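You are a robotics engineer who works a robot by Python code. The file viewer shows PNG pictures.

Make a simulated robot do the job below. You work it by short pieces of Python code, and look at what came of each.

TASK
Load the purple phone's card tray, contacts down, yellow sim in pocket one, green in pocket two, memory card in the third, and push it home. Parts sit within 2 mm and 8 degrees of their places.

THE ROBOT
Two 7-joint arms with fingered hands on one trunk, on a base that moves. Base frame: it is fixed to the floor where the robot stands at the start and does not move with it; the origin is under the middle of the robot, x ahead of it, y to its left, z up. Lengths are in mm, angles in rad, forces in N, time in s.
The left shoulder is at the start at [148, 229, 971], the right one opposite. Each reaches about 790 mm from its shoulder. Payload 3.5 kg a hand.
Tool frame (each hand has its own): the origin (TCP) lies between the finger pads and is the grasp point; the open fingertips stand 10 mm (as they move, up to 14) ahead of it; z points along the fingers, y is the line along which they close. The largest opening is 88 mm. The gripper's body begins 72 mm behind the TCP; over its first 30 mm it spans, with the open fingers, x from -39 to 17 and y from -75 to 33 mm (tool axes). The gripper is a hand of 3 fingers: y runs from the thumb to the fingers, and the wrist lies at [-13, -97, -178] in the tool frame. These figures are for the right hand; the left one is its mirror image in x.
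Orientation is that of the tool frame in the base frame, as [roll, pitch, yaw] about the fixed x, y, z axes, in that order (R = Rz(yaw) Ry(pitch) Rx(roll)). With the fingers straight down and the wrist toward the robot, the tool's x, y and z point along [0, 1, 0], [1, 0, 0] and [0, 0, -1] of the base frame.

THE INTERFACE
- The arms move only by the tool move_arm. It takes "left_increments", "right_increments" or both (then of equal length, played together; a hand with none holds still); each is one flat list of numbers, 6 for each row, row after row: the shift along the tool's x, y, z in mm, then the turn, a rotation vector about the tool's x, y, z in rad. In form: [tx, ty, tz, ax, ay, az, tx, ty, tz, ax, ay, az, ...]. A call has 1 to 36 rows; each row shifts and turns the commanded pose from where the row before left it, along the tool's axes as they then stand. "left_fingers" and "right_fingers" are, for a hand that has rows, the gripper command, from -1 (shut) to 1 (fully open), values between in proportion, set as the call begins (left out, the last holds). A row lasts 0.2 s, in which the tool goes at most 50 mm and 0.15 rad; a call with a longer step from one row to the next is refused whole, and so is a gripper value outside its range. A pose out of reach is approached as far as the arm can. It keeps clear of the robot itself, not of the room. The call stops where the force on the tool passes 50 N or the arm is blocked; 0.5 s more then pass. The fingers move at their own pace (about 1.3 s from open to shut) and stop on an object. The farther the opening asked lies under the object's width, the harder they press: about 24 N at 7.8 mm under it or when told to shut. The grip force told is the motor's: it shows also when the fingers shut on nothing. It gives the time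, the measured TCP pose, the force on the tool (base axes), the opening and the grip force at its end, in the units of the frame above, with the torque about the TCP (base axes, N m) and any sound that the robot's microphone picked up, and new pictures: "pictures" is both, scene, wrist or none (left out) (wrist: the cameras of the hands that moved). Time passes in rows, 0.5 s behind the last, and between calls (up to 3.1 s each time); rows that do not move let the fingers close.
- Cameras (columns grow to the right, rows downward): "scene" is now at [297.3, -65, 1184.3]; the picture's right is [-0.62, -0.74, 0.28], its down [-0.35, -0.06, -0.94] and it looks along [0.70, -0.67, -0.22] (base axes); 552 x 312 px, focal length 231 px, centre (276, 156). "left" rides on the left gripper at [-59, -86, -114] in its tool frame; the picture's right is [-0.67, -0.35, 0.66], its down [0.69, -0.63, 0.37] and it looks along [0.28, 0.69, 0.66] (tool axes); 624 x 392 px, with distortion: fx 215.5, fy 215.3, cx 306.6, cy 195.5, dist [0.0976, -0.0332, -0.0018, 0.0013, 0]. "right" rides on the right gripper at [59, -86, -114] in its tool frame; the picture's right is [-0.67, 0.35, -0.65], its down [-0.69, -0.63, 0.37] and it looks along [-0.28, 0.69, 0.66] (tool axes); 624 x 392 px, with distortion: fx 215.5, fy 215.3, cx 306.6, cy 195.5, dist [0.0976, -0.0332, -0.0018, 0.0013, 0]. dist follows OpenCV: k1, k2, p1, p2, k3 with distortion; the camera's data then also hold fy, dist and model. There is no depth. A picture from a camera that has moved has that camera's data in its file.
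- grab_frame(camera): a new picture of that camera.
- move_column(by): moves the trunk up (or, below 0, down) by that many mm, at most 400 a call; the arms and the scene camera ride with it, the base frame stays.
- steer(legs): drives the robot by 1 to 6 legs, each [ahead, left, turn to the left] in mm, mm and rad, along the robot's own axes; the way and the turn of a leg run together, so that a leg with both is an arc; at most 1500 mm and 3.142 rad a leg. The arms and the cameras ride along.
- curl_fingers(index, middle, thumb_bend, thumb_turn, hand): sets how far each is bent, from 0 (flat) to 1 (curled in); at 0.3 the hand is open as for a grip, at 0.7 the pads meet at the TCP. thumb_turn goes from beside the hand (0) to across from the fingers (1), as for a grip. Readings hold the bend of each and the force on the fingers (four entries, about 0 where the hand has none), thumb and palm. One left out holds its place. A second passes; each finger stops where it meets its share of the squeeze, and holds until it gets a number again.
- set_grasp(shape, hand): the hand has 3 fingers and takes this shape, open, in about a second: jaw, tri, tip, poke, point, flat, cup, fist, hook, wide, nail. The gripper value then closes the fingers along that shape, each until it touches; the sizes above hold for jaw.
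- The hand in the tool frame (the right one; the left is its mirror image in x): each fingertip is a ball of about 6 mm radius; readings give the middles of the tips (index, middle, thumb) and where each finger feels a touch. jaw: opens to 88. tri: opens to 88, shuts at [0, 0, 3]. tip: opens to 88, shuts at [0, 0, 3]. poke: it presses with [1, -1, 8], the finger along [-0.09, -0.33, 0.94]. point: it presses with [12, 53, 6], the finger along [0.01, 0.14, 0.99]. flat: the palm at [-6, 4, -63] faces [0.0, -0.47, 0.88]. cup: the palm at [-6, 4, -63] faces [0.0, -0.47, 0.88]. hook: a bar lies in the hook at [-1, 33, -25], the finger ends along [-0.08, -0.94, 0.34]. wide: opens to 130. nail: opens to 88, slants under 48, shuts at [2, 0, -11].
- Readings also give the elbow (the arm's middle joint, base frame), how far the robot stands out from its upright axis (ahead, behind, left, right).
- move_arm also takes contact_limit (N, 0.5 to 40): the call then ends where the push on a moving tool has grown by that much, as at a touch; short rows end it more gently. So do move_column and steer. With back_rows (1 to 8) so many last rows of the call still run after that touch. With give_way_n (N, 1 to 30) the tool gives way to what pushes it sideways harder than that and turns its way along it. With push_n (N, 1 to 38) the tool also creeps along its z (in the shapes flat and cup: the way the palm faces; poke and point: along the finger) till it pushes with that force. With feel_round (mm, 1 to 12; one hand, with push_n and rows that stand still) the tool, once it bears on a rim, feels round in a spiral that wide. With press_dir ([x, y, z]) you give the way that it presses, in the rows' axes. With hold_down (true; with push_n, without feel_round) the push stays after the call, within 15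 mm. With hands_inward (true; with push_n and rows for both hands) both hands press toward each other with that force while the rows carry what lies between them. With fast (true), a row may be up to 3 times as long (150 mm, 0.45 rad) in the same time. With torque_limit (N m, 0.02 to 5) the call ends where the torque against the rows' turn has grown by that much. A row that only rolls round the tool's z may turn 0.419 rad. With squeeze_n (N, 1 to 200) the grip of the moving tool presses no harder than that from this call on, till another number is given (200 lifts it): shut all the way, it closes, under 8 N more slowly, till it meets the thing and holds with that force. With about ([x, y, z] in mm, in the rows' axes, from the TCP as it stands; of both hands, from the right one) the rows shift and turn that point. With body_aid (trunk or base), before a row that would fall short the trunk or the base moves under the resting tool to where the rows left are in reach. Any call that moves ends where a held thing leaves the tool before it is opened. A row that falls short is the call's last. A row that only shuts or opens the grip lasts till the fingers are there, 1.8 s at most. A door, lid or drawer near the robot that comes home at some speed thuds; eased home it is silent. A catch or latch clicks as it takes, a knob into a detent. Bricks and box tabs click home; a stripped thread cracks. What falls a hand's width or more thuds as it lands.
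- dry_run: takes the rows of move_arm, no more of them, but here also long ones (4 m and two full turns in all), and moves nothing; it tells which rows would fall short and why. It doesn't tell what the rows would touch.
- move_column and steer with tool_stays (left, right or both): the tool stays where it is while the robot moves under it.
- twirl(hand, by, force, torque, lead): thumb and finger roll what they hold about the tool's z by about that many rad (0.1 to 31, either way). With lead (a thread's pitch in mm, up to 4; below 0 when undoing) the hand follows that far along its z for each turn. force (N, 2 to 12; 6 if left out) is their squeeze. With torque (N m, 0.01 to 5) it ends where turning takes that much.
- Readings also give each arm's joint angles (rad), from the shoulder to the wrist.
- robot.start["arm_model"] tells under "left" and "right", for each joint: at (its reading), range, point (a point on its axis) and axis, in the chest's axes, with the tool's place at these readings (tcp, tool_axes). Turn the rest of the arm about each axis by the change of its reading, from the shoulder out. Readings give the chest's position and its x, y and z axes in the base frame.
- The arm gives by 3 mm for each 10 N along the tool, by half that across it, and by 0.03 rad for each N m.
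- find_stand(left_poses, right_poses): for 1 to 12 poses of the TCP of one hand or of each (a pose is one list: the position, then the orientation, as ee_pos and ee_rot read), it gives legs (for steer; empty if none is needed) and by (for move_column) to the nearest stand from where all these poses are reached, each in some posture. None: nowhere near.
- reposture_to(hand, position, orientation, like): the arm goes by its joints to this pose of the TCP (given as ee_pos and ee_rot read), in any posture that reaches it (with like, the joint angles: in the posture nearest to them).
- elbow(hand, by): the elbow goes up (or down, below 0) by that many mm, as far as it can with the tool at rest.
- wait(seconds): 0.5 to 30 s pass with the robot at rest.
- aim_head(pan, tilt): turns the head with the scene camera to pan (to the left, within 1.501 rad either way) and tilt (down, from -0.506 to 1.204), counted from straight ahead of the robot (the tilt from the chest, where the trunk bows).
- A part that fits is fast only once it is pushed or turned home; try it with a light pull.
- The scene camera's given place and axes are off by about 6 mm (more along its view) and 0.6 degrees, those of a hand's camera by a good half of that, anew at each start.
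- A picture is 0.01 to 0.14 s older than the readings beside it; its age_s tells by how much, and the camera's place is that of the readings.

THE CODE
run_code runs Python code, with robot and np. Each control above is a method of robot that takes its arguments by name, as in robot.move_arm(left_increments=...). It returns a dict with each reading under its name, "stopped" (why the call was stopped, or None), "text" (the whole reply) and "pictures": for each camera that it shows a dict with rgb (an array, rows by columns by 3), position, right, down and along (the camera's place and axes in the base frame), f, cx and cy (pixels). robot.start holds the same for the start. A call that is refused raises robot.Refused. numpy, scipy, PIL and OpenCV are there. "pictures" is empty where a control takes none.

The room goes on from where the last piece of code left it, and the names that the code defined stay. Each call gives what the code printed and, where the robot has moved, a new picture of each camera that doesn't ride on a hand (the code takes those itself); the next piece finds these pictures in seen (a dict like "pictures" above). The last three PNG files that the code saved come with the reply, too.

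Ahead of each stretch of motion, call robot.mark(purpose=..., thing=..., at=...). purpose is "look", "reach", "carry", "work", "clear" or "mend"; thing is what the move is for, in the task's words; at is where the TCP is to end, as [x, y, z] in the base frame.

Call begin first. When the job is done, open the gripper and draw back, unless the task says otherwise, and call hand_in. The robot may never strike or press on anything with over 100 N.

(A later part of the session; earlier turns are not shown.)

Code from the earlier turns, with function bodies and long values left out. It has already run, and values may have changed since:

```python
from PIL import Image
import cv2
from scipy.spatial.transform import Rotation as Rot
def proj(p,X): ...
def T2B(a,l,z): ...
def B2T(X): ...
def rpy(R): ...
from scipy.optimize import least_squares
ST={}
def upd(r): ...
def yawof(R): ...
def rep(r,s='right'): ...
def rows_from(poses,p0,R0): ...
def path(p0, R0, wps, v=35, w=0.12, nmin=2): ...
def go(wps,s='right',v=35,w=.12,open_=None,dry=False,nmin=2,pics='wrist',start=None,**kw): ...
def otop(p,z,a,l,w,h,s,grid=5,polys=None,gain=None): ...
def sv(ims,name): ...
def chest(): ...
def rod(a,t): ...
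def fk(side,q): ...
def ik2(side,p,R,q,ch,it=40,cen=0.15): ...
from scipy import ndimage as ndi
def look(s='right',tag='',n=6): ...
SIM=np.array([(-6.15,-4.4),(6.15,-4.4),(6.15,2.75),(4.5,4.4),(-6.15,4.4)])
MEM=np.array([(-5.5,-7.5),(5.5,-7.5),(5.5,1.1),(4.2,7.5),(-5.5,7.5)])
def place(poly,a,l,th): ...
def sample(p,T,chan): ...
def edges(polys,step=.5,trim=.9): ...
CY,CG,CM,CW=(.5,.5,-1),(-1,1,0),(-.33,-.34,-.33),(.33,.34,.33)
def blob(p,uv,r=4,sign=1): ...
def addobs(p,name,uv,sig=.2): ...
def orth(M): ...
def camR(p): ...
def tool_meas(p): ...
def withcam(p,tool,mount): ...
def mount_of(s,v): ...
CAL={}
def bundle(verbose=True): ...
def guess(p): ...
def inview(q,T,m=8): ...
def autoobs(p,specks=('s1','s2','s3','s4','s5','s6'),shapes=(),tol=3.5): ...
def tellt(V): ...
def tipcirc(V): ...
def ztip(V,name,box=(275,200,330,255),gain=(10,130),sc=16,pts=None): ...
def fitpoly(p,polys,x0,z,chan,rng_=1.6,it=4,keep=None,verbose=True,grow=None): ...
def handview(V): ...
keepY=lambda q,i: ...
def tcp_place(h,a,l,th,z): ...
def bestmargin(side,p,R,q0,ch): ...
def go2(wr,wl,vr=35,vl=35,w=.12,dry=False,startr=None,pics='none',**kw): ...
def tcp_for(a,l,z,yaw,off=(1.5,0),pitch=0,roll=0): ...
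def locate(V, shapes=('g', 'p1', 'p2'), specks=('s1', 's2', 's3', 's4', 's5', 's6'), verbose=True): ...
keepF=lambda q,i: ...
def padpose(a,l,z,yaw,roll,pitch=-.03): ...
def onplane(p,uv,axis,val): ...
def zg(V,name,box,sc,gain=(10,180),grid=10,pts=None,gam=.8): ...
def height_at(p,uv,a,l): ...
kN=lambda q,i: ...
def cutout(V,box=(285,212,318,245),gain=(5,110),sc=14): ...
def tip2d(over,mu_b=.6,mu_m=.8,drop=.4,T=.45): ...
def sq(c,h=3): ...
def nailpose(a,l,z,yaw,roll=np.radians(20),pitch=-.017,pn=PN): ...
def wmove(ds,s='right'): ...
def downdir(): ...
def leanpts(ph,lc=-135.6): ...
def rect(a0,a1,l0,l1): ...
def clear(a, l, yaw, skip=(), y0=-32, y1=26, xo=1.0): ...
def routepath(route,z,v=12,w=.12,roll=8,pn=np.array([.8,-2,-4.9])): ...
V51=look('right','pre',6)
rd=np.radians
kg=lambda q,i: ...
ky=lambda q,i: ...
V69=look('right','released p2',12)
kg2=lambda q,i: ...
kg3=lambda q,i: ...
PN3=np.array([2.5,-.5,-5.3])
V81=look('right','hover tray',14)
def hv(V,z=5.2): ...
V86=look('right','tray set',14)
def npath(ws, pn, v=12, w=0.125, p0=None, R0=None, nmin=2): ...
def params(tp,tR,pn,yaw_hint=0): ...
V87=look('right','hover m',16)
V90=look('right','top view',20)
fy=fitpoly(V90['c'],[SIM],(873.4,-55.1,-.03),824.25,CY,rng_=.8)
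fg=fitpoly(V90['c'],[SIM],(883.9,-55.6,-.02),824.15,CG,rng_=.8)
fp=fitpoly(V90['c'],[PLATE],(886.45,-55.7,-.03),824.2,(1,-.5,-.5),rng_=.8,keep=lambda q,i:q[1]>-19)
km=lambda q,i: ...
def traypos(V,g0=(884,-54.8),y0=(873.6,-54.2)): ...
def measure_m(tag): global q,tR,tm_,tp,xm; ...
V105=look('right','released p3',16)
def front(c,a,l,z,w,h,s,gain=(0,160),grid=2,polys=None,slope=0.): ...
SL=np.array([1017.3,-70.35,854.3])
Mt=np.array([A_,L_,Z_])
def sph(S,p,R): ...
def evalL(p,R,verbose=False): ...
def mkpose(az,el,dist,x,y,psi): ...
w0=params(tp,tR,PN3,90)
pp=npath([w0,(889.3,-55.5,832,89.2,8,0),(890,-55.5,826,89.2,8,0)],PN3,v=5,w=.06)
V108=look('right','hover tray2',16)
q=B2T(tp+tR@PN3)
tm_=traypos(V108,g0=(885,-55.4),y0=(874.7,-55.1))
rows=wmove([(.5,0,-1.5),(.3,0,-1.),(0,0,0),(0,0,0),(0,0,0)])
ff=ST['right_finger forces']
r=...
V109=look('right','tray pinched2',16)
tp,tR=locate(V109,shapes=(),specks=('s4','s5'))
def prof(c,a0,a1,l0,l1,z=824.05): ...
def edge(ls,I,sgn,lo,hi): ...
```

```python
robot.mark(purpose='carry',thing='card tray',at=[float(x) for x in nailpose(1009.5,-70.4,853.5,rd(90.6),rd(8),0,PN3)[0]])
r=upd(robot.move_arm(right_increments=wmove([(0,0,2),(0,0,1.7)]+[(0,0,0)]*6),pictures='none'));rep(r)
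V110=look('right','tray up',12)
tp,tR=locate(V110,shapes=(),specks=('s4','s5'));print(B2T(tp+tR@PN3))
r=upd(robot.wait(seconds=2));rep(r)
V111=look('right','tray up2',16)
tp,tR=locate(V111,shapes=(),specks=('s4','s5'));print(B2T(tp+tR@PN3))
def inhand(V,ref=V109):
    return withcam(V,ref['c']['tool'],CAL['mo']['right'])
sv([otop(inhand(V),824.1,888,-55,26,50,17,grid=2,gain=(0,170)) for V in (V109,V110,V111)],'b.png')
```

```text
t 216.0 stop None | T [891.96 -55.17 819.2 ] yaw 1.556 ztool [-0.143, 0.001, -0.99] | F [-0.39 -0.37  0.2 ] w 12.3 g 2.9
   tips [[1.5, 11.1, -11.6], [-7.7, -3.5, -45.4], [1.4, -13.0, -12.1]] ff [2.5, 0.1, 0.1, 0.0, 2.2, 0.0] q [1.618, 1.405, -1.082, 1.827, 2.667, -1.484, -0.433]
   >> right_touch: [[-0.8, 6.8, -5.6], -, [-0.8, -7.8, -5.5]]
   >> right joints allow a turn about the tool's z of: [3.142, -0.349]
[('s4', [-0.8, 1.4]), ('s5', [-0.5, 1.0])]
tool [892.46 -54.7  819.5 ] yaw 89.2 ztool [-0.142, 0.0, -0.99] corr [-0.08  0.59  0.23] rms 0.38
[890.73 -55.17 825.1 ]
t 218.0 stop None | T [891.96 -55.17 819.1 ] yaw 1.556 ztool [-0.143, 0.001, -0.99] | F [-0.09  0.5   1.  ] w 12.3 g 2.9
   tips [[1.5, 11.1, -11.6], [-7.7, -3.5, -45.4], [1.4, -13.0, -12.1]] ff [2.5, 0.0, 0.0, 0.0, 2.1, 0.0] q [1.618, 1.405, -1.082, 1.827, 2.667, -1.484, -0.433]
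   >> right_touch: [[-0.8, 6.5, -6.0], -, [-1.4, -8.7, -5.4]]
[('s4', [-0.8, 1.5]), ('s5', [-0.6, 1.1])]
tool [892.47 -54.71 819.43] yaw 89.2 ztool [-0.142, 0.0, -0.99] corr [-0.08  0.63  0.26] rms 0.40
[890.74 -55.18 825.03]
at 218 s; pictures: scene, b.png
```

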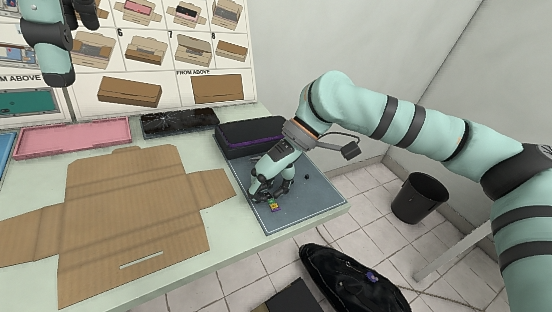

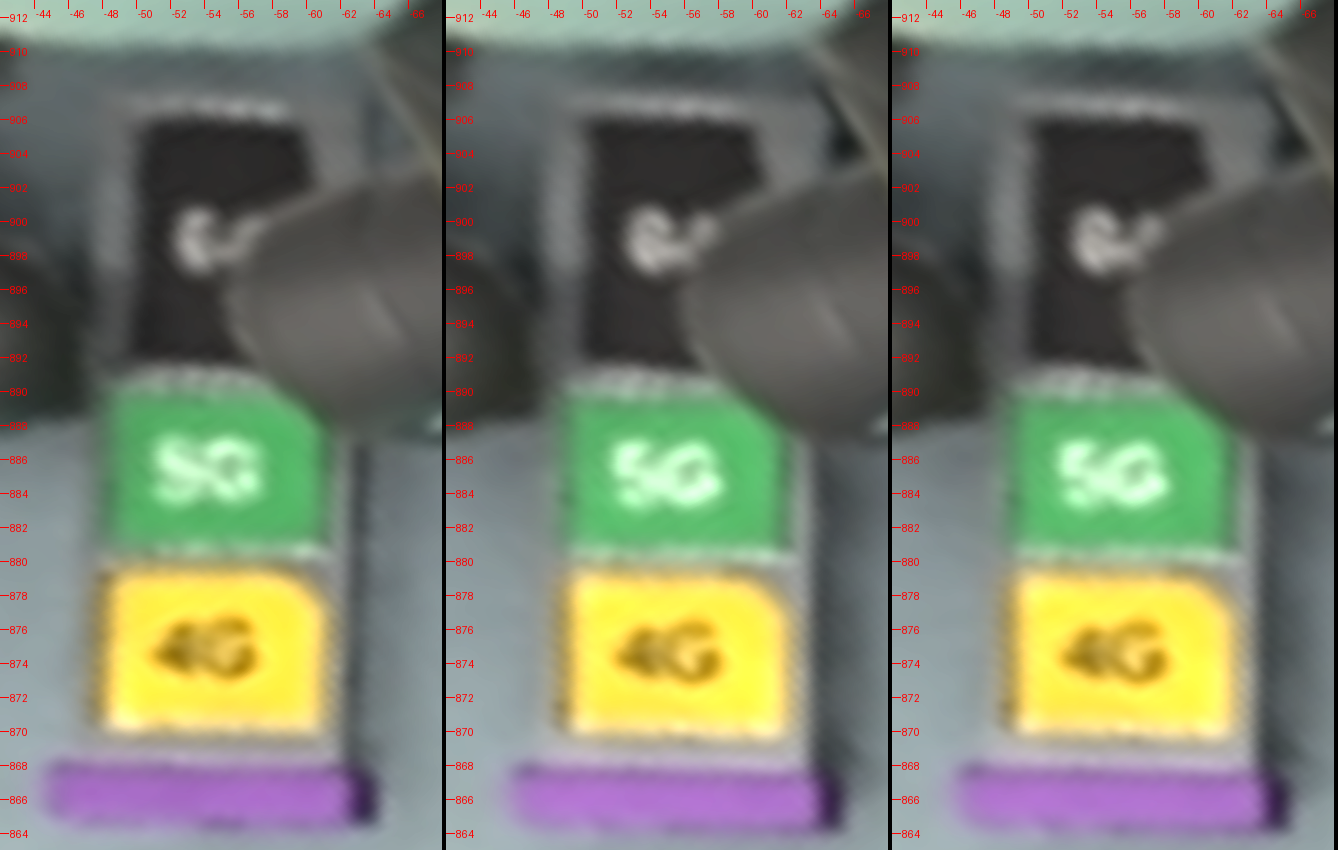

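```python
r=upd(robot.move_arm(right_increments=wmove([(0,0,2),(0,0,2),(0,0,0),(0,0,0)]),pictures='none'));rep(r)
V112=look('right','tray up3',16)
tp,tR=locate(V112,shapes=(),specks=('s4','s5'));print(B2T(tp+tR@PN3))
sv([otop(inhand(V),824.1,888,-55,26,50,17,grid=2,gain=(0,170)) for V in (V109,V111,V112)],'b.png')
```

```text
t 219.1 stop None | T [891.53 -54.92 822.9 ] yaw 1.556 ztool [-0.143, 0.001, -0.99] | F [ 0.41 -0.48 -0.3 ] w 12.3 g 2.9
   tips [[1.5, 11.1, -11.6], [-7.7, -3.5, -45.4], [1.4, -13.0, -12.1]] ff [2.5, 0.0, 0.0, 0.0, 2.2, 0.1] q [1.621, 1.407, -1.08, 1.826, 2.672, -1.491, -0.428]
   >> right_touch: [[-0.7, 7.3, -6.4], -, [-0.6, -8.3, -6.3]]
   >> right joints allow a turn about the tool's z of: [3.142, -0.349]
[('s4', [0.3, -1.5]), ('s5', [0.2, -1.5])]
tool [892.4  -55.07 822.76] yaw 89.2 ztool [-0.141, -0.0, -0.99] corr [ 0.39 -0.5  -0.48] rms 0.52
[890.67 -55.54 828.36]
at 219 s; pictures: scene, b.png
```

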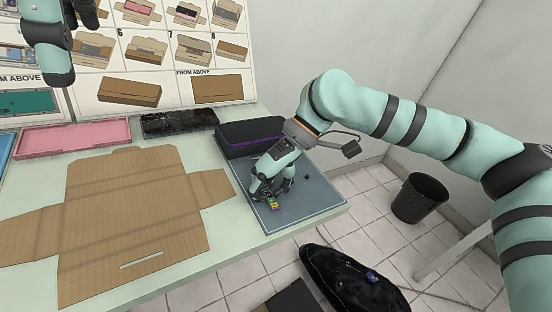

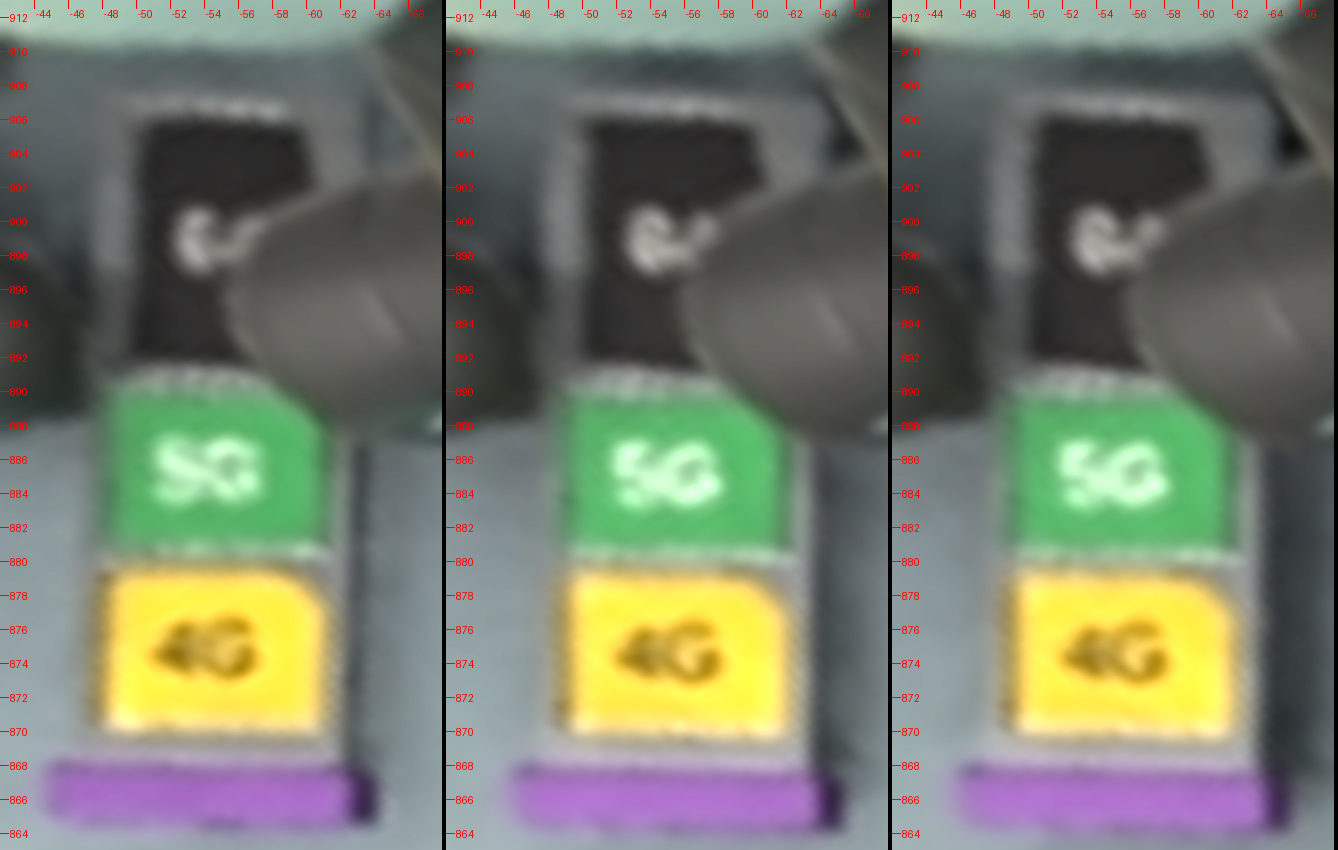

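```python
ref=V109['c'];tp0,tR0=ref['tool']
fy1=fitpoly(ref,[SIM],(874.7,-54.6,-.02),824.25,CY);fg1=fitpoly(ref,[SIM],(885.1,-54.9,0),824.15,CG,keep=lambda q,i:q[1]<1 or q[0]<0)
dO=((fy1[:2]-fy[:2])+(fg1[:2]-fg[:2]))/2;TC=np.r_[fp[:2]+dO,823.55];TH0=rd(-1.2);print('tray centre',TC)
# tray frame: origin = middle of the plate, x along it toward the tip, y left, z up
RT0=Mt.T@Rot.from_euler('zy',[TH0,rd(.76)]).as_matrix();PT0=T2B(*TC)
TOOL_T0=(tR0.T@(PT0-tp0),tR0.T@RT0)
xs,ys=np.meshgrid(np.arange(-19.3,19.3,.35),np.arange(-7.2,7.3,.35));P=np.c_[xs.ravel(),ys.ravel(),np.full(xs.size,.62)]
xs,ys=np.meshgrid(np.arange(-22.6,-19.4,.35),np.arange(-9.6,10.2,.35));P=np.vstack([P,np.c_[xs.ravel(),ys.ravel(),np.full(xs.size,1.45)]])
Wd=(PT0+P@RT0.T)@Mt.T
thumb=(((Wd[:,0]-895)/9.2)**2+((Wd[:,1]+63)/9.5)**2)<1;index=(np.abs(Wd[:,0]-893)<7)&(Wd[:,1]>-49)
TP=P[~thumb&~index]
def hcam(V): return withcam(V,(np.zeros(3),np.eye(3)),CAL['mo']['right'])
def samp(c,img,Pw):
    uv=proj(c,Pw);return np.stack([ndi.map_coordinates(img[...,k],[uv[:,1],uv[:,0]],order=3,prefilter=False) for k in range(3)],1)
def sm(V): return np.stack([ndi.gaussian_filter(V['fl'][...,k],.5) for k in range(3)],-1)
def trayT(x): return TOOL_T0[0]+TOOL_T0[1]@x[:3],TOOL_T0[1]@Rot.from_rotvec(x[3:6]).as_matrix()
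def register(V,x0=np.zeros(6),refV=V109,xr=np.zeros(6),pts=None,sig=(.4,.6,.5,.04,.06,.06)):
    pts=TP if pts is None else pts;c=hcam(V);I1=sm(V);p_,R_=trayT(xr);I0=samp(hcam(refV),sm(refV),p_+pts@R_.T)
    Bm=np.c_[np.ones(len(pts)),pts[:,:2]/20,(pts[:,0]/20)**2]
    def f(x):
        p_,R_=trayT(x);J=samp(c,I1,p_+pts@R_.T);A=np.hstack([(I0[:,k][:,None]*Bm)[None] for k in range(3)])[0]
        A=np.c_[A,np.kron(np.eye(3),np.ones((len(pts),1)))];y=J.T.ravel();e=y-A@np.linalg.lstsq(A,y,rcond=None)[0]
        return np.r_[e/25,(x-x0)/np.array(sig)]
    s=least_squares(f,x0+1e-4,x_scale=[1,1,1,.03,.03,.03],diff_step=None,loss='soft_l1',f_scale=1.,jac=lambda x:np.array([(f(x+d)-f(x-d))/(2*d.sum()) for d in np.diag([.03]*3+[.002]*3)]).T)
    C=np.linalg.inv(s.jac.T@s.jac);print('shift',s.x[:3].round(2),'roll,pitch(+nose down),yaw',np.degrees(s.x[3:]).round(2),'+-',np.sqrt(np.diag(C))[:3].round(2),np.degrees(np.sqrt(np.diag(C))[3:]).round(1),'rms',round(np.std(s.fun[:-6])*25,1));return s.x
for V in (V110,V111,V112): xT=register(V)
```

```text
fit a 874.78 l -54.69 th -0.50 deg grow -0.00  rms 0.09 n 68/68
fit a 885.14 l -54.90 th -0.52 deg grow 0.08  rms 0.08 n 57/57
tray centre [887.79 -55.14 823.55]
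shift [ 0.03 -0.14 -0.72] roll,pitch(+nose down),yaw [ 1.98 -3.28 -0.9 ] +- [0.06 0.17 0.23] [0.4 0.4 0.2] rms 3.8
shift [ 0.03 -0.16 -0.7 ] roll,pitch(+nose down),yaw [ 1.97 -3.27 -0.89] +- [0.06 0.17 0.23] [0.4 0.4 0.2] rms 3.8
shift [-0.01 -0.23 -0.6 ] roll,pitch(+nose down),yaw [ 1.95 -3.29 -0.83] +- [0.06 0.17 0.22] [0.4 0.4 0.2] rms 3.7
at 219 s; pictures: none, as the robot has not moved
```

```python
PSI=rd(.65)
def slotframe(): return T2B(*SL),Mt.T@Rot.from_euler('z',PSI).as_matrix()
LC=np.array([19.65,7.72,0.]);TIP=np.array([19.65,0,0.])
def tool_for(pt,pos,yaw=0,pitch=0,roll=0,x=None):
    # tool pose that puts tray point pt at pos (slot frame), tray angles in degrees
    ps,Rs=slotframe();pT,RT=trayT(xT if x is None else x);Rw=Rs@Rot.from_euler('ZYX',[yaw,pitch,roll],degrees=True).as_matrix()
    R=Rw@RT.T;return ps+Rs@np.array(pos,float)-R@(pT+RT@pt),R
def tray_in_slot(tp,tR,x=None):
    ps,Rs=slotframe();pT,RT=trayT(xT if x is None else x);f=lambda pt:(Rs.T@(tp+tR@(pT+RT@pt)-ps)).round(2)
    ang=Rot.from_matrix(Rs.T@tR@RT).as_euler('ZYX',degrees=True).round(1)
    print('left corner',f(LC),'right corner',f(LC*[1,-1,1]),'yaw,pitch,roll',ang);return f(LC),ang
tray_in_slot(tp,tR)
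pf,Rf=tool_for(LC,(-4,6.3,0),-7);wf=params(pf,Rf,PN3,90);w0=params(tp,tR,PN3,90);print(np.round(wf,1))
mid=lambda u,a,l,z:(a,l,z,*(np.array(w0[3:])*(1-u)+np.array(wf[3:])*u))
ws=[w0,mid(.05,893,-56,839),mid(.3,912,-59,850.5),mid(.8,965,wf[1]+1.5,wf[2]),mid(1,wf[0]-10,wf[1],wf[2]),wf]
pp=npath(ws,PN3,v=11,w=.06);rows=rows_from(pp,tp,tR)+[0]*6;print(len(pp),robot.dry_run(right_increments=rows)['text'][:120])
r=upd(robot.move_arm(right_increments=rows,pictures='none'));rep(r)
V113=look('right','before slot',16)
tp,tR=locate(V113,shapes=(),specks=('s1','s2','s3','s4','s5'))
xT=register(V113,xT);tray_in_slot(tp,tR)
Image.fromarray(cv2.resize(V113['rgb'],None,fx=2,fy=2,interpolation=cv2.INTER_CUBIC)).save('a.png')
sv([otop(V113['c'],854.9,1000,-70,40,54,18,grid=2,gain=(0,170))],'b.png')
```

```text
left corner [-109.53   23.    -25.34] right corner [-110.25    7.58  -25.86] yaw,pitch,roll [-2.7 -2.5  1.9]
[995.9 -69.8 854.7  85.   10.6   2. ]
12 every row is in reach
right fingertips at the last pose, as now bent (base frame): [[905.0, -426.0, 861.0], [913.0, -444
t 221.9 stop None | T [998.16 -71.13 849.2 ] yaw 1.483 ztool [-0.185, -0.018, -0.982] | F [-0.5  -0.09 -1.3 ] w 11.1 g 2.8
   tips [[1.9, 12.3, -9.3], [-7.7, -3.5, -45.4], [1.9, -11.5, -11.6]] ff [2.4, 0.0, 0.0, 0.0, 2.4, 0.1] q [1.796, 1.119, -1.134, 1.229, 2.779, -1.822, -0.377]
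   >> right_touch: [[-1.4, 8.1, -4.5], -, [-2.0, -8.2, -5.0]]
   >> right joints allow a turn about the tool's z of: [3.142, -0.175]
[('s1', [-0.1, 0.3]), ('s2', [0.1, 0.5]), ('s3', [0.1, 0.7]), ('s4', [0.1, 0.8]), ('s5', [0.4, 0.7])]
tool [998.33 -70.58 849.75] yaw 84.9 ztool [-0.186, -0.019, -0.982] corr [-0.16  0.2   0.25] rms 0.34
shift [ 0.04  1.25 -3.31] roll,pitch(+nose down),yaw [  1.16 -12.03   0.36] +- [0.05 0.13 0.18] [0.4 0.4 0.3] rms 6.8
left corner [-3.4  7.2  0.9] right corner [-4.95 -8.16  1.13] yaw,pitch,roll [-5.6 -8.8 -0.9]
at 222 s; pictures: scene, a.png, b.png
```

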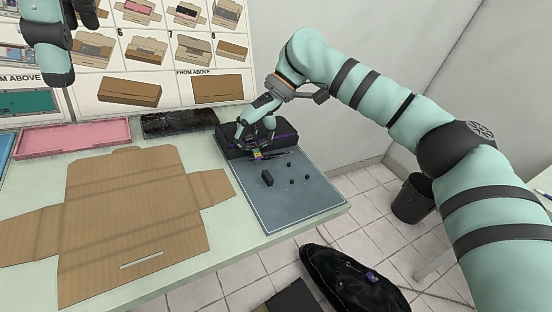

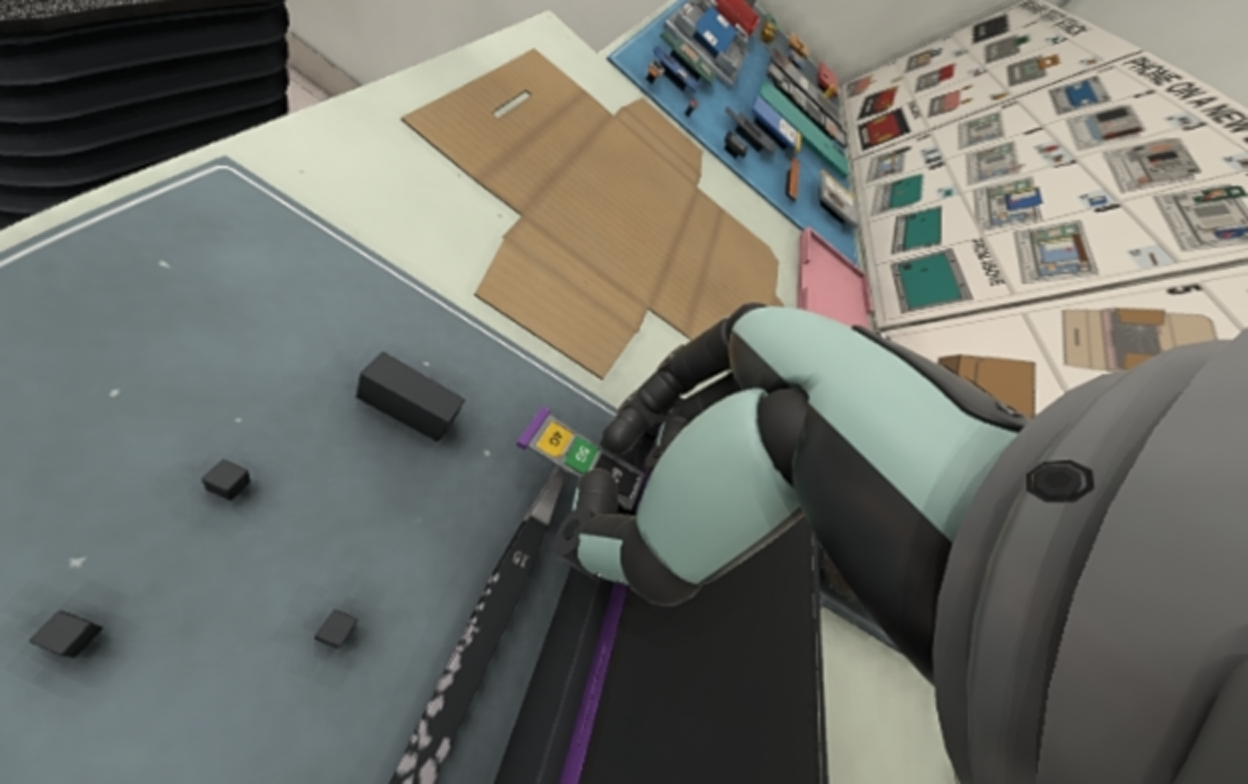

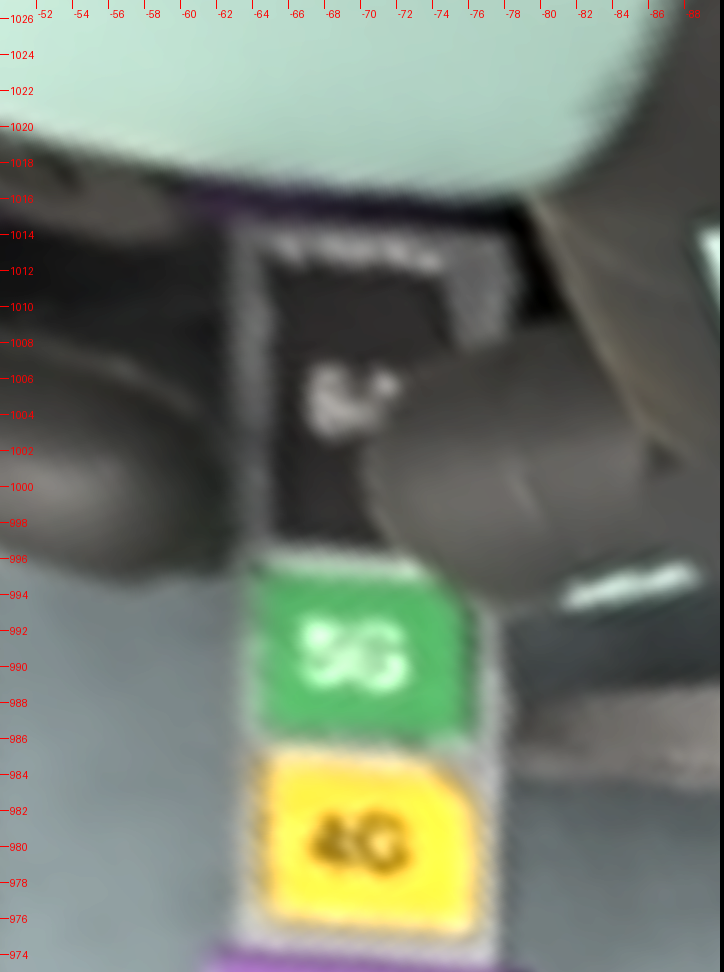

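```python
ims=[]
for z in (837.75,838.75):
    ims.append(np.hstack([otop(V['c'],z,935,-70,22,42,14,grid=2,gain=(10,130)) for V in (V87,V90,V51,V113)]))
Image.fromarray(np.vstack(ims)).save('b.png')
sv([cv2.resize(V['rgb'][190:270,255:335],None,fx=8,fy=8,interpolation=cv2.INTER_CUBIC) for V in (V112,V113)],'a.png')
```

```text
at 222 s; pictures: b.png, a.png
```

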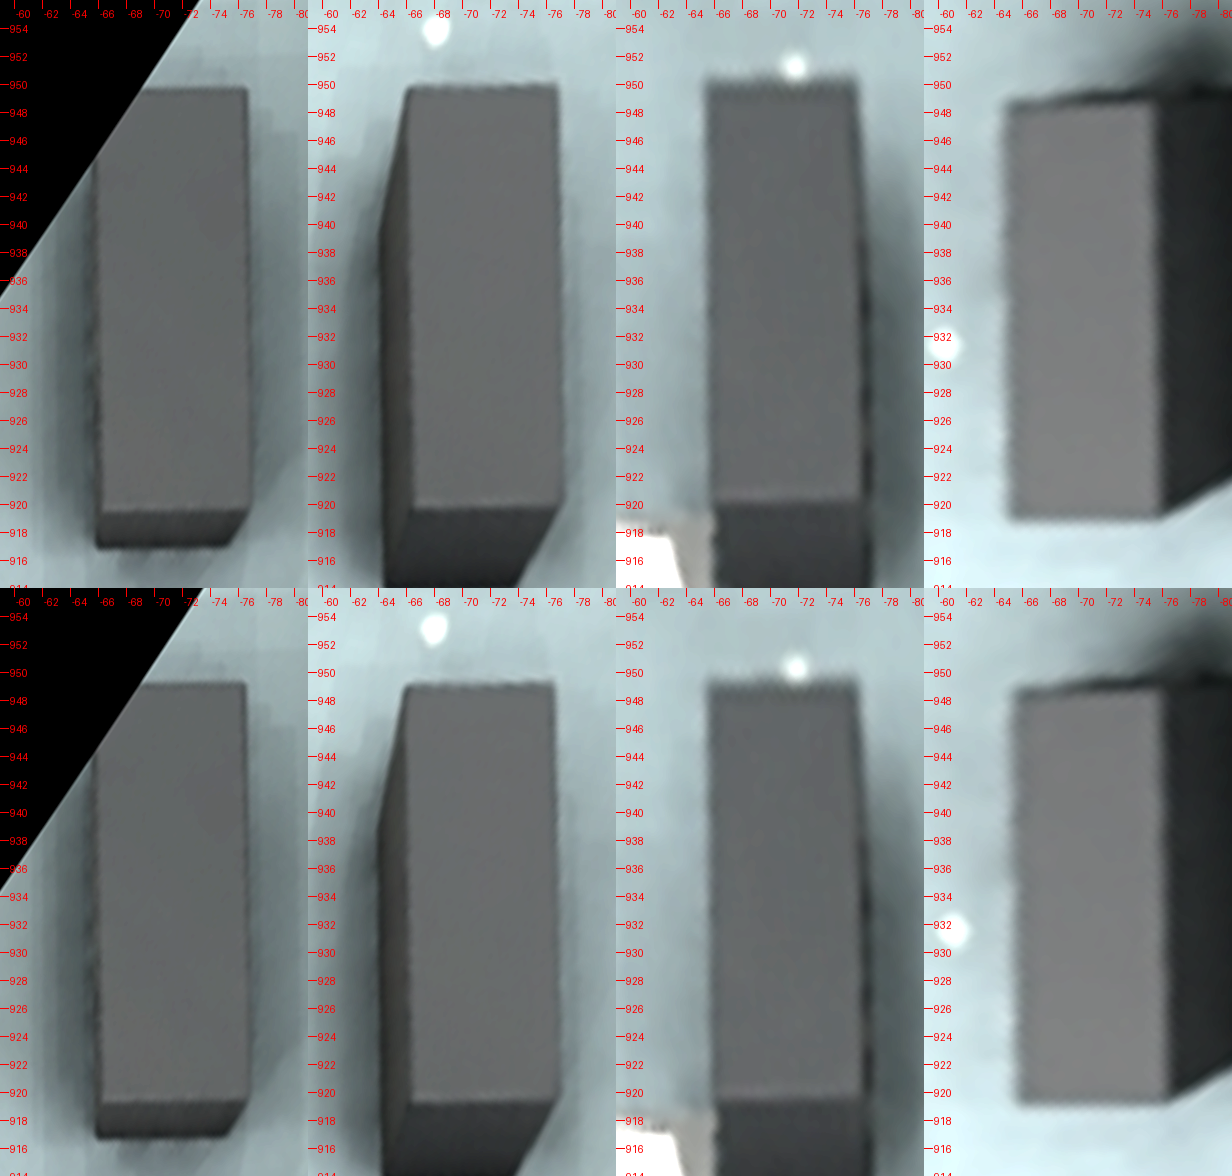

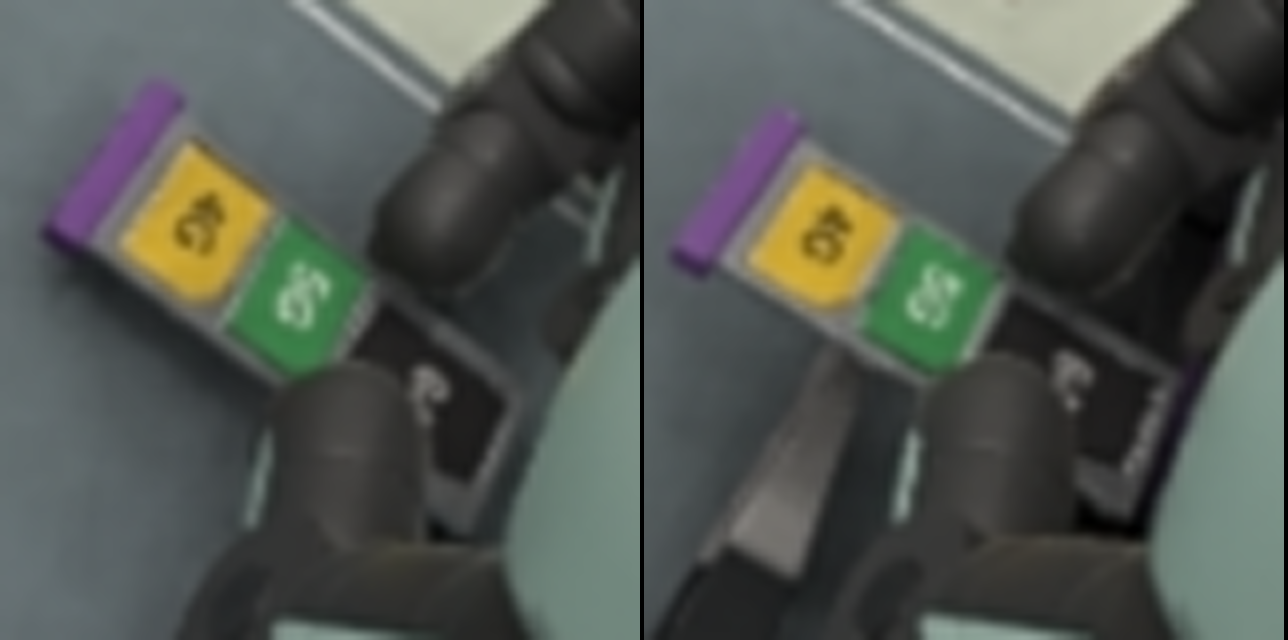

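```python
C0=np.zeros(3)
w0=params(tp,tR,PN3,90)
W=[params(*tool_for(C0,pos,yw,pt,ro),PN3,90) for pos,yw,pt,ro in [((-38,0,-2.5),-4.5,-8,-.5),((-72,0,-5.5),-1,-6,0),((-81.5,0,-7.5),0,-5,0),((-81.8,0,-14.0),0,-4,0)]]
print(np.round([w0]+W,1))
pp=npath([w0]+W,PN3,v=13,w=.06);rows=rows_from(pp,tp,tR)+[0]*6;print(len(pp),robot.dry_run(right_increments=rows)['text'][:120])
robot.mark(purpose='mend',thing='card tray',at=[float(x) for x in pp[-1][0]])
r=upd(robot.move_arm(right_increments=rows,pictures='none'));rep(r)
V114=look('right','on block',16)
tp,tR=locate(V114,shapes=(),specks=('s2','s3','s4','s5'))
xT=register(V114,xT,sig=(.6,1,1,.06,.1,.06));tray_in_slot(tp,tR);print('centre',B2T(tp+tR@trayT(xT)[0]))
Image.fromarray(cv2.resize(V114['rgb'][130:300,220:400],None,fx=5,fy=5,interpolation=cv2.INTER_CUBIC)).save('a.png')
sv([otop(V114['c'],840,935,-71,36,54,18,grid=2,gain=(0,170))],'b.png')
```

```text
[[996.8 -70.7 855.4  84.9  10.6   2.1]
 [982.4 -72.3 854.9  86.1  11.3   1.7]
 [948.6 -72.5 851.8  89.7  13.3   1.2]
 [939.2 -72.6 849.7  90.7  14.3   1.2]
 [938.9 -72.6 843.1  90.8  15.3   1.2]]
7 every row is in reach
right fingertips at the last pose, as now bent (base frame): [[851.0, -405.0, 847.0], [862.0, -424
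t 223.6 stop None | T [940.34 -71.52 836.9 ] yaw 1.586 ztool [-0.267, -0.021, -0.963] | F [-0.06 -0.13  0.4 ] w 10.7 g 2.9
   tips [[1.9, 12.3, -9.3], [-7.7, -3.5, -45.4], [1.9, -11.5, -11.6]] ff [2.7, 0.0, 0.1, 0.0, 2.7, 0.0] q [1.712, 1.223, -1.115, 1.449, 2.862, -1.836, -0.354]
   >> right_touch: [[-2.0, 8.1, -5.7], -, [-3.1, -8.2, -5.0]]
   >> right joints allow a turn about the tool's z of: [3.142, 0.0]
[('s2', [-0.5, 0.7]), ('s3', [-0.9, 1.5]), ('s4', [-0.8, 0.9]), ('s5', [-0.6, 0.4])]
tool [939.56 -70.78 836.72] yaw 90.8 ztool [-0.268, -0.021, -0.963] corr [-0.07  0.61 -0.09] rms 0.36
shift [ 0.13  1.57 -3.88] roll,pitch(+nose down),yaw [  1.5  -12.42   0.01] +- [0.05 0.13 0.17] [0.4 0.4 0.3] rms 6.8
left corner [-62.5    9.31 -13.68] right corner [-62.58  -6.13 -13.83] yaw,pitch,roll [-0.3 -4.2  0.5]
centre [935.15 -69.59 839.11]
at 224 s; pictures: scene, a.png, b.png
```

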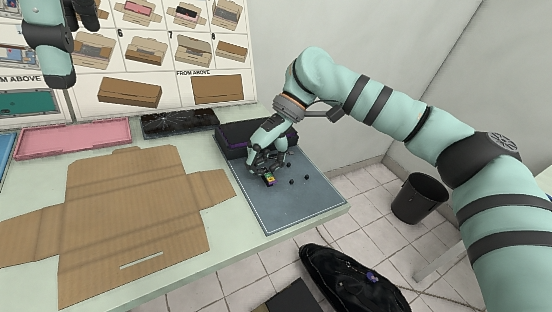

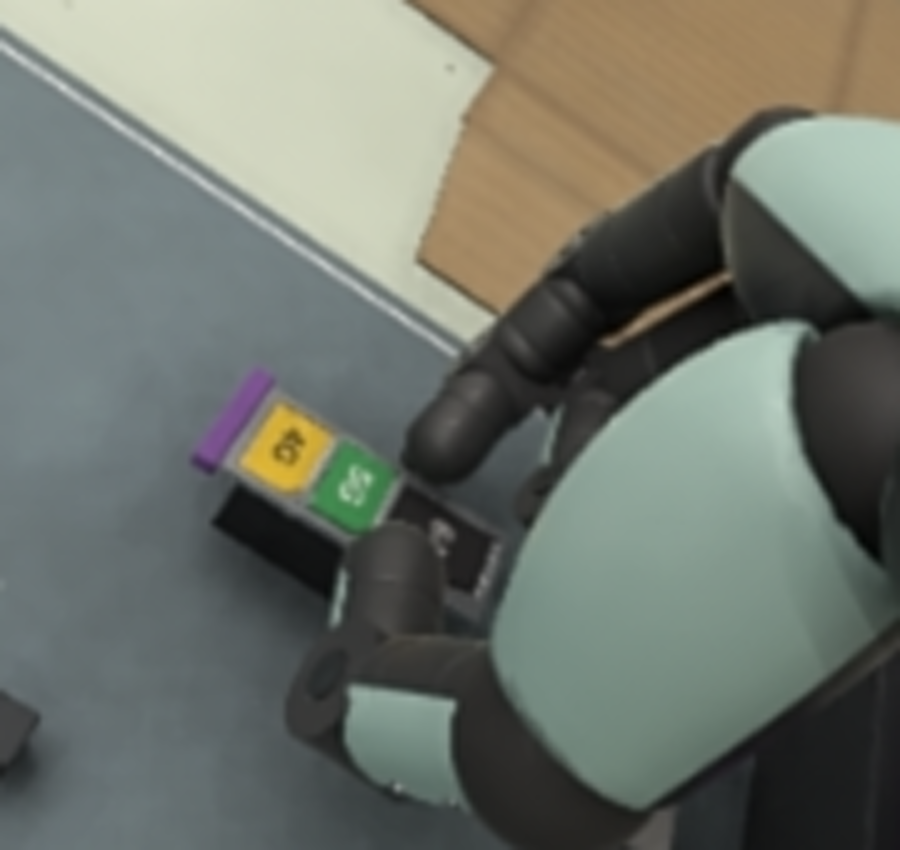

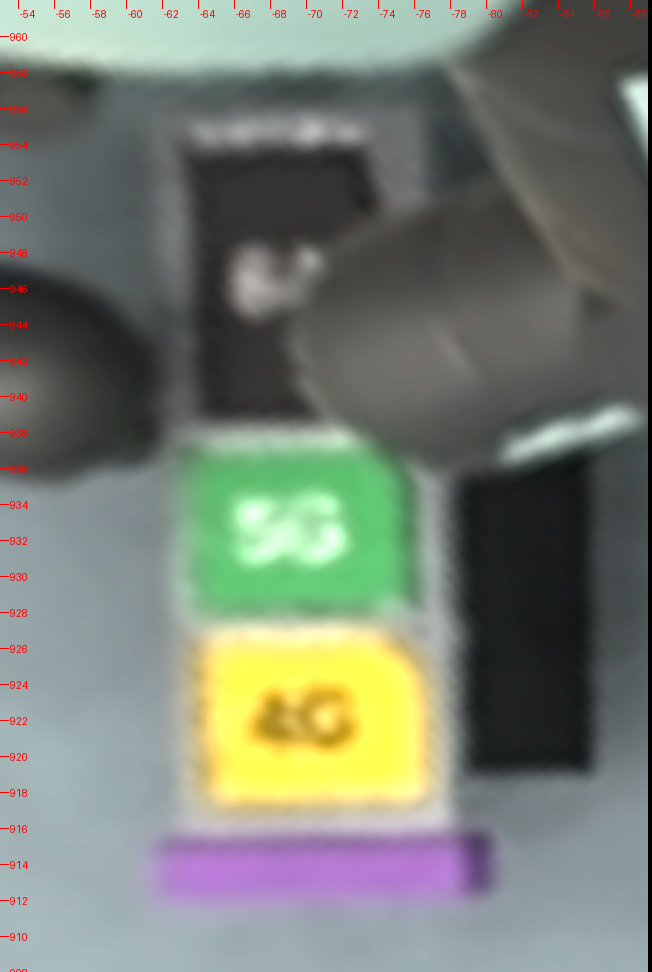

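```python
r=upd(robot.move_arm(right_increments=wmove([(0,-.3,-1.1),(0,-.2,-.9),(0,0,-.3),(0,0,0),(0,0,0)]),pictures='none'));rep(r)
V115=look('right','on block2',16)
tp,tR=locate(V115,shapes=(),specks=('s2','s3','s4','s5'))
xT=register(V115,xT,sig=(.6,1,1,.06,.1,.06));tray_in_slot(tp,tR);print('centre',B2T(tp+tR@trayT(xT)[0]))
sv([otop(V['c'],840,935,-71,32,54,18,grid=2,gain=(0,170)) for V in (V114,V115)],'b.png')
```

```text
t 224.7 stop None | T [939.47 -72.3  835.9 ] yaw 1.586 ztool [-0.266, -0.021, -0.964] | F [0.15 1.24 1.7 ] w 11.0 g 3.2
   tips [[2.8, 10.6, -10.0], [-7.7, -3.5, -45.4], [1.8, -13.2, -11.9]] ff [4.4, 0.0, 0.0, 0.0, 3.1, 0.0] q [1.707, 1.225, -1.114, 1.452, 2.861, -1.833, -0.36]
   >> right_touch: [[-1.3, 7.2, -6.1], -, [-2.2, -7.8, -4.8]]
   >> right joints allow a turn about the tool's z of: [3.316, 0.0]
[('s2', [-0.6, 1.4]), ('s3', [-1.1, 2.4]), ('s4', [-0.9, 1.4]), ('s5', [-0.6, 0.8])]
tool [938.93 -71.51 835.11] yaw 90.8 ztool [-0.266, -0.021, -0.964] corr [-0.27  0.89 -0.05] rms 0.48
shift [ 0.    1.33 -3.48] roll,pitch(+nose down),yaw [  4.47 -10.46   0.73] +- [0.05 0.14 0.18] [0.4 0.4 0.3] rms 6.6
left corner [-63.26   8.48 -15.11] right corner [-63.18  -6.93 -16.06] yaw,pitch,roll [ 0.1 -2.4  3.5]
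centre [934.44 -70.56 837.91]
at 225 s; pictures: scene, b.png
```

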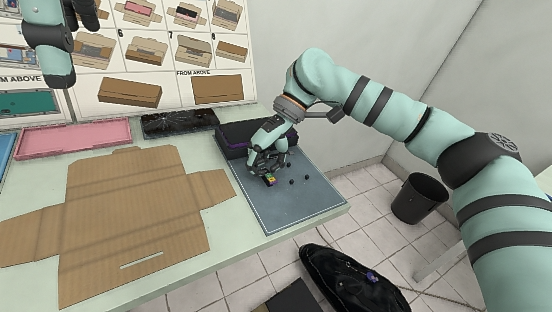

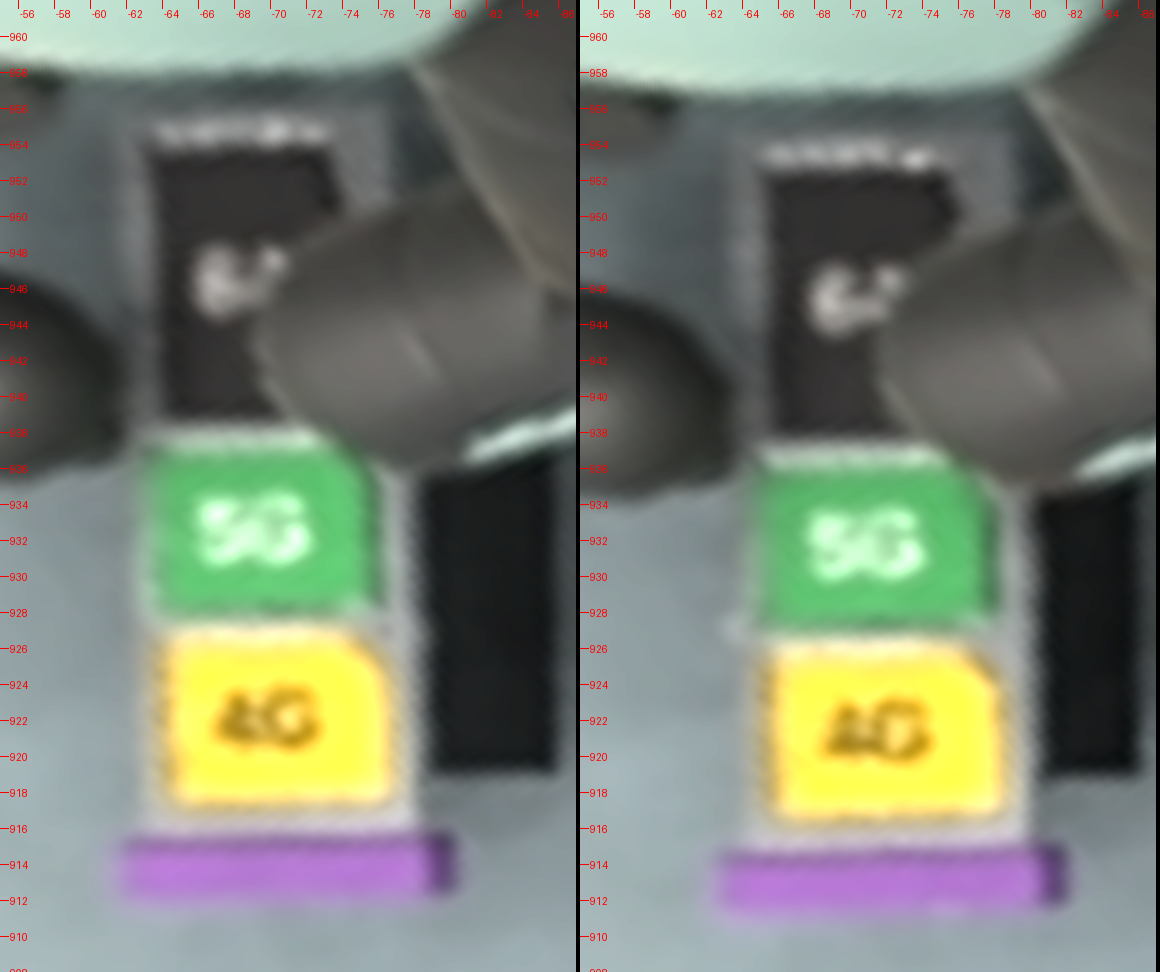

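```python
r=upd(robot.move_arm(right_increments=wmove([(0,0,0),(0,0,0),(0,0,2)]),right_fingers=24/44-1,pictures='none'));rep(r)
V116=look('right','tray on stand',16)
tp,tR=locate(V116,shapes=(),specks=('s2','s3','s4','s5'))
sv([otop(V116['c'],840,935,-71,32,54,18,grid=2,gain=(0,170))],'b.png')
a1=fitpoly(V116['c'],[SIM],(921.5,-72,.02),839.95,CY);a2=fitpoly(V116['c'],[SIM],(931.8,-71.6,.02),839.95,CG)
```

```text
t 226.6 stop None | T [938.74 -71.3  836.8 ] yaw 1.586 ztool [-0.266, -0.021, -0.964] | F [ 0.11 -0.28 -0.1 ] w 22.8 g 0.1
   tips [[1.6, 17.8, -10.3], [-6.8, -3.2, -40.2], [1.0, -17.8, -12.6]] ff [0.0, 0.0, 0.1, 0.0, 0.0, 0.0] q [1.709, 1.225, -1.114, 1.452, 2.862, -1.834, -0.356]
   >> right joints allow a turn about the tool's z of: [3.316, 0.0]
[('s2', [0.1, -0.4]), ('s3', [0.0, -0.4]), ('s4', [-0.0, -0.4]), ('s5', [0.1, -0.3])]
tool [938.59 -71.64 836.14] yaw 90.8 ztool [-0.265, -0.021, -0.964] corr [ 0.09 -0.13 -0.15] rms 0.17
fit a 921.32 l -72.63 th 3.15 deg grow -0.01  rms 0.09 n 68/68
fit a 931.79 l -72.09 th 2.96 deg grow 0.05  rms 0.07 n 68/68
at 227 s; pictures: scene, b.png
```

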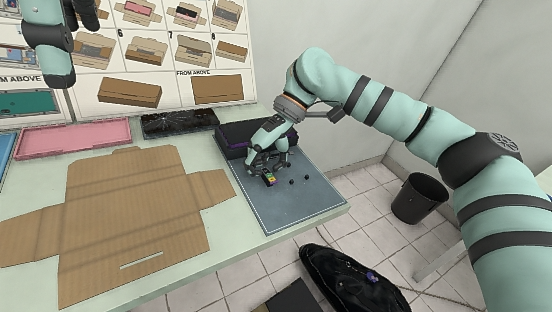

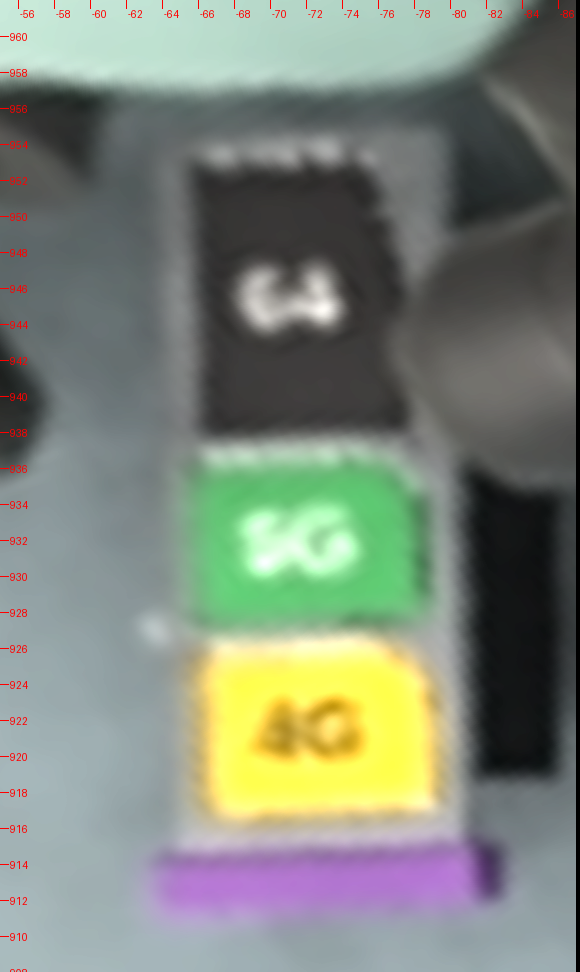

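```python
PT=np.array([0,0,3.])
cp,cR=chest();qr=np.array(ST['right_joint angles'])
for ro in (0,-8,-15,-22):
    q_=qr.copy()
    for P in [(926.5,-72.3,839.4),(989,-70,854.3),(1010,-70,854.3)]:
        p,R=nailpose(*P,rd(90),rd(ro),0,PT);q_,e,m,el=ik2('right',p,R,q_,(cp,cR))
    print(ro,q_.round(2),round(e,1),round(m,2),el.round(0))
w0=params(tp,tR,PT,90);print(np.round(w0,1))
ws=[w0,(w0[0]-1,w0[1]-.2,w0[2]+5,91,11,1),(926.5,-72.4,841,92.5,-12,0)]
pp=npath(ws,PT,v=8,w=.12);rows=rows_from(pp,tp,tR);print(len(pp),robot.dry_run(right_increments=rows)['text'][:120])
robot.mark(purpose='reach',thing='card tray',at=[float(x) for x in nailpose(926.5,-72.4,839.4,rd(92.5),rd(-12),0,PT)[0]])
r=upd(robot.move_arm(right_increments=rows,pictures='none'));rep(r)
r=upd(robot.set_grasp(shape='tip',hand='right'));rep(r)
V117=look('right','tip open',16)
tp,tR=locate(V117,shapes=(),specks=('s2','s3','s4','s5'));print(B2T(tp+tR@PT))
Image.fromarray(cv2.resize(V117['rgb'][130:300,220:400],None,fx=5,fy=5,interpolation=cv2.INTER_CUBIC)).save('a.png')
sv([otop(V117['c'],840,937,-71,36,58,16,grid=2,gain=(0,170))],'b.png')
```

```text
0 [ 1.54  0.98 -0.6   1.26  2.53 -2.03 -0.32] 0.0 0.34 [ 768. -251.  932.]
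-8 [ 1.52  1.1  -0.67  1.41  2.44 -1.77 -0.49] 0.0 0.42 [ 748. -276.  942.]
-15 [ 1.51  1.19 -0.72  1.53  2.36 -1.57 -0.6 ] 0.0 0.5 [ 731. -293.  950.]
-22 [ 1.47  1.26 -0.74  1.65  2.27 -1.39 -0.7 ] 0.0 0.59 [ 714. -308.  954.]
[937.8 -71.7 833.3  90.8  15.4   1. ]
6 every row is in reach
right fingertips at the last pose, as now bent (base frame): [[835.0, -394.0, 854.0], [831.0, -414
t 228.3 stop None | T [926.11 -71.52 844.3 ] yaw 1.614 ztool [0.214, 0.009, -0.977] | F [ 0.5   0.09 -0.2 ] w 22.8 g 0.0
   tips [[1.6, 17.8, -10.3], [-6.8, -3.2, -40.2], [1.0, -17.8, -12.6]] ff [0.0, 0.0, 0.0, 0.0, 0.1, 0.1] q [1.491, 1.471, -0.866, 1.892, 2.468, -1.346, -0.644]
   >> right joints allow a turn about the tool's z of: [2.443, -0.873]
t 229.2 stop None | T [926.21 -72.02 844.6 ] yaw 1.614 ztool [0.211, 0.007, -0.977] | F [0.43 0.82 0.7 ] w 77.0 g 0.1
   tips [[0.3, 48.1, 2.2], [-6.8, -3.2, -40.2], [0.5, -49.1, 1.3]] ff [0.0, 0.0, 0.0, 0.0, 0.0, 0.0] q [1.491, 1.471, -0.866, 1.89, 2.471, -1.349, -0.644]
[('s2', [-1.1, -0.1]), ('s3', [-1.2, -0.1]), ('s4', [-1.1, -0.1]), ('s5', [-0.8, -0.2])]
tool [926.34 -72.   844.51] yaw 92.5 ztool [0.212, 0.007, -0.977] corr [0.34 0.17 0.36] rms 0.32
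[926.98 -71.98 841.58]
at 231 s; pictures: scene, a.png, b.png
```

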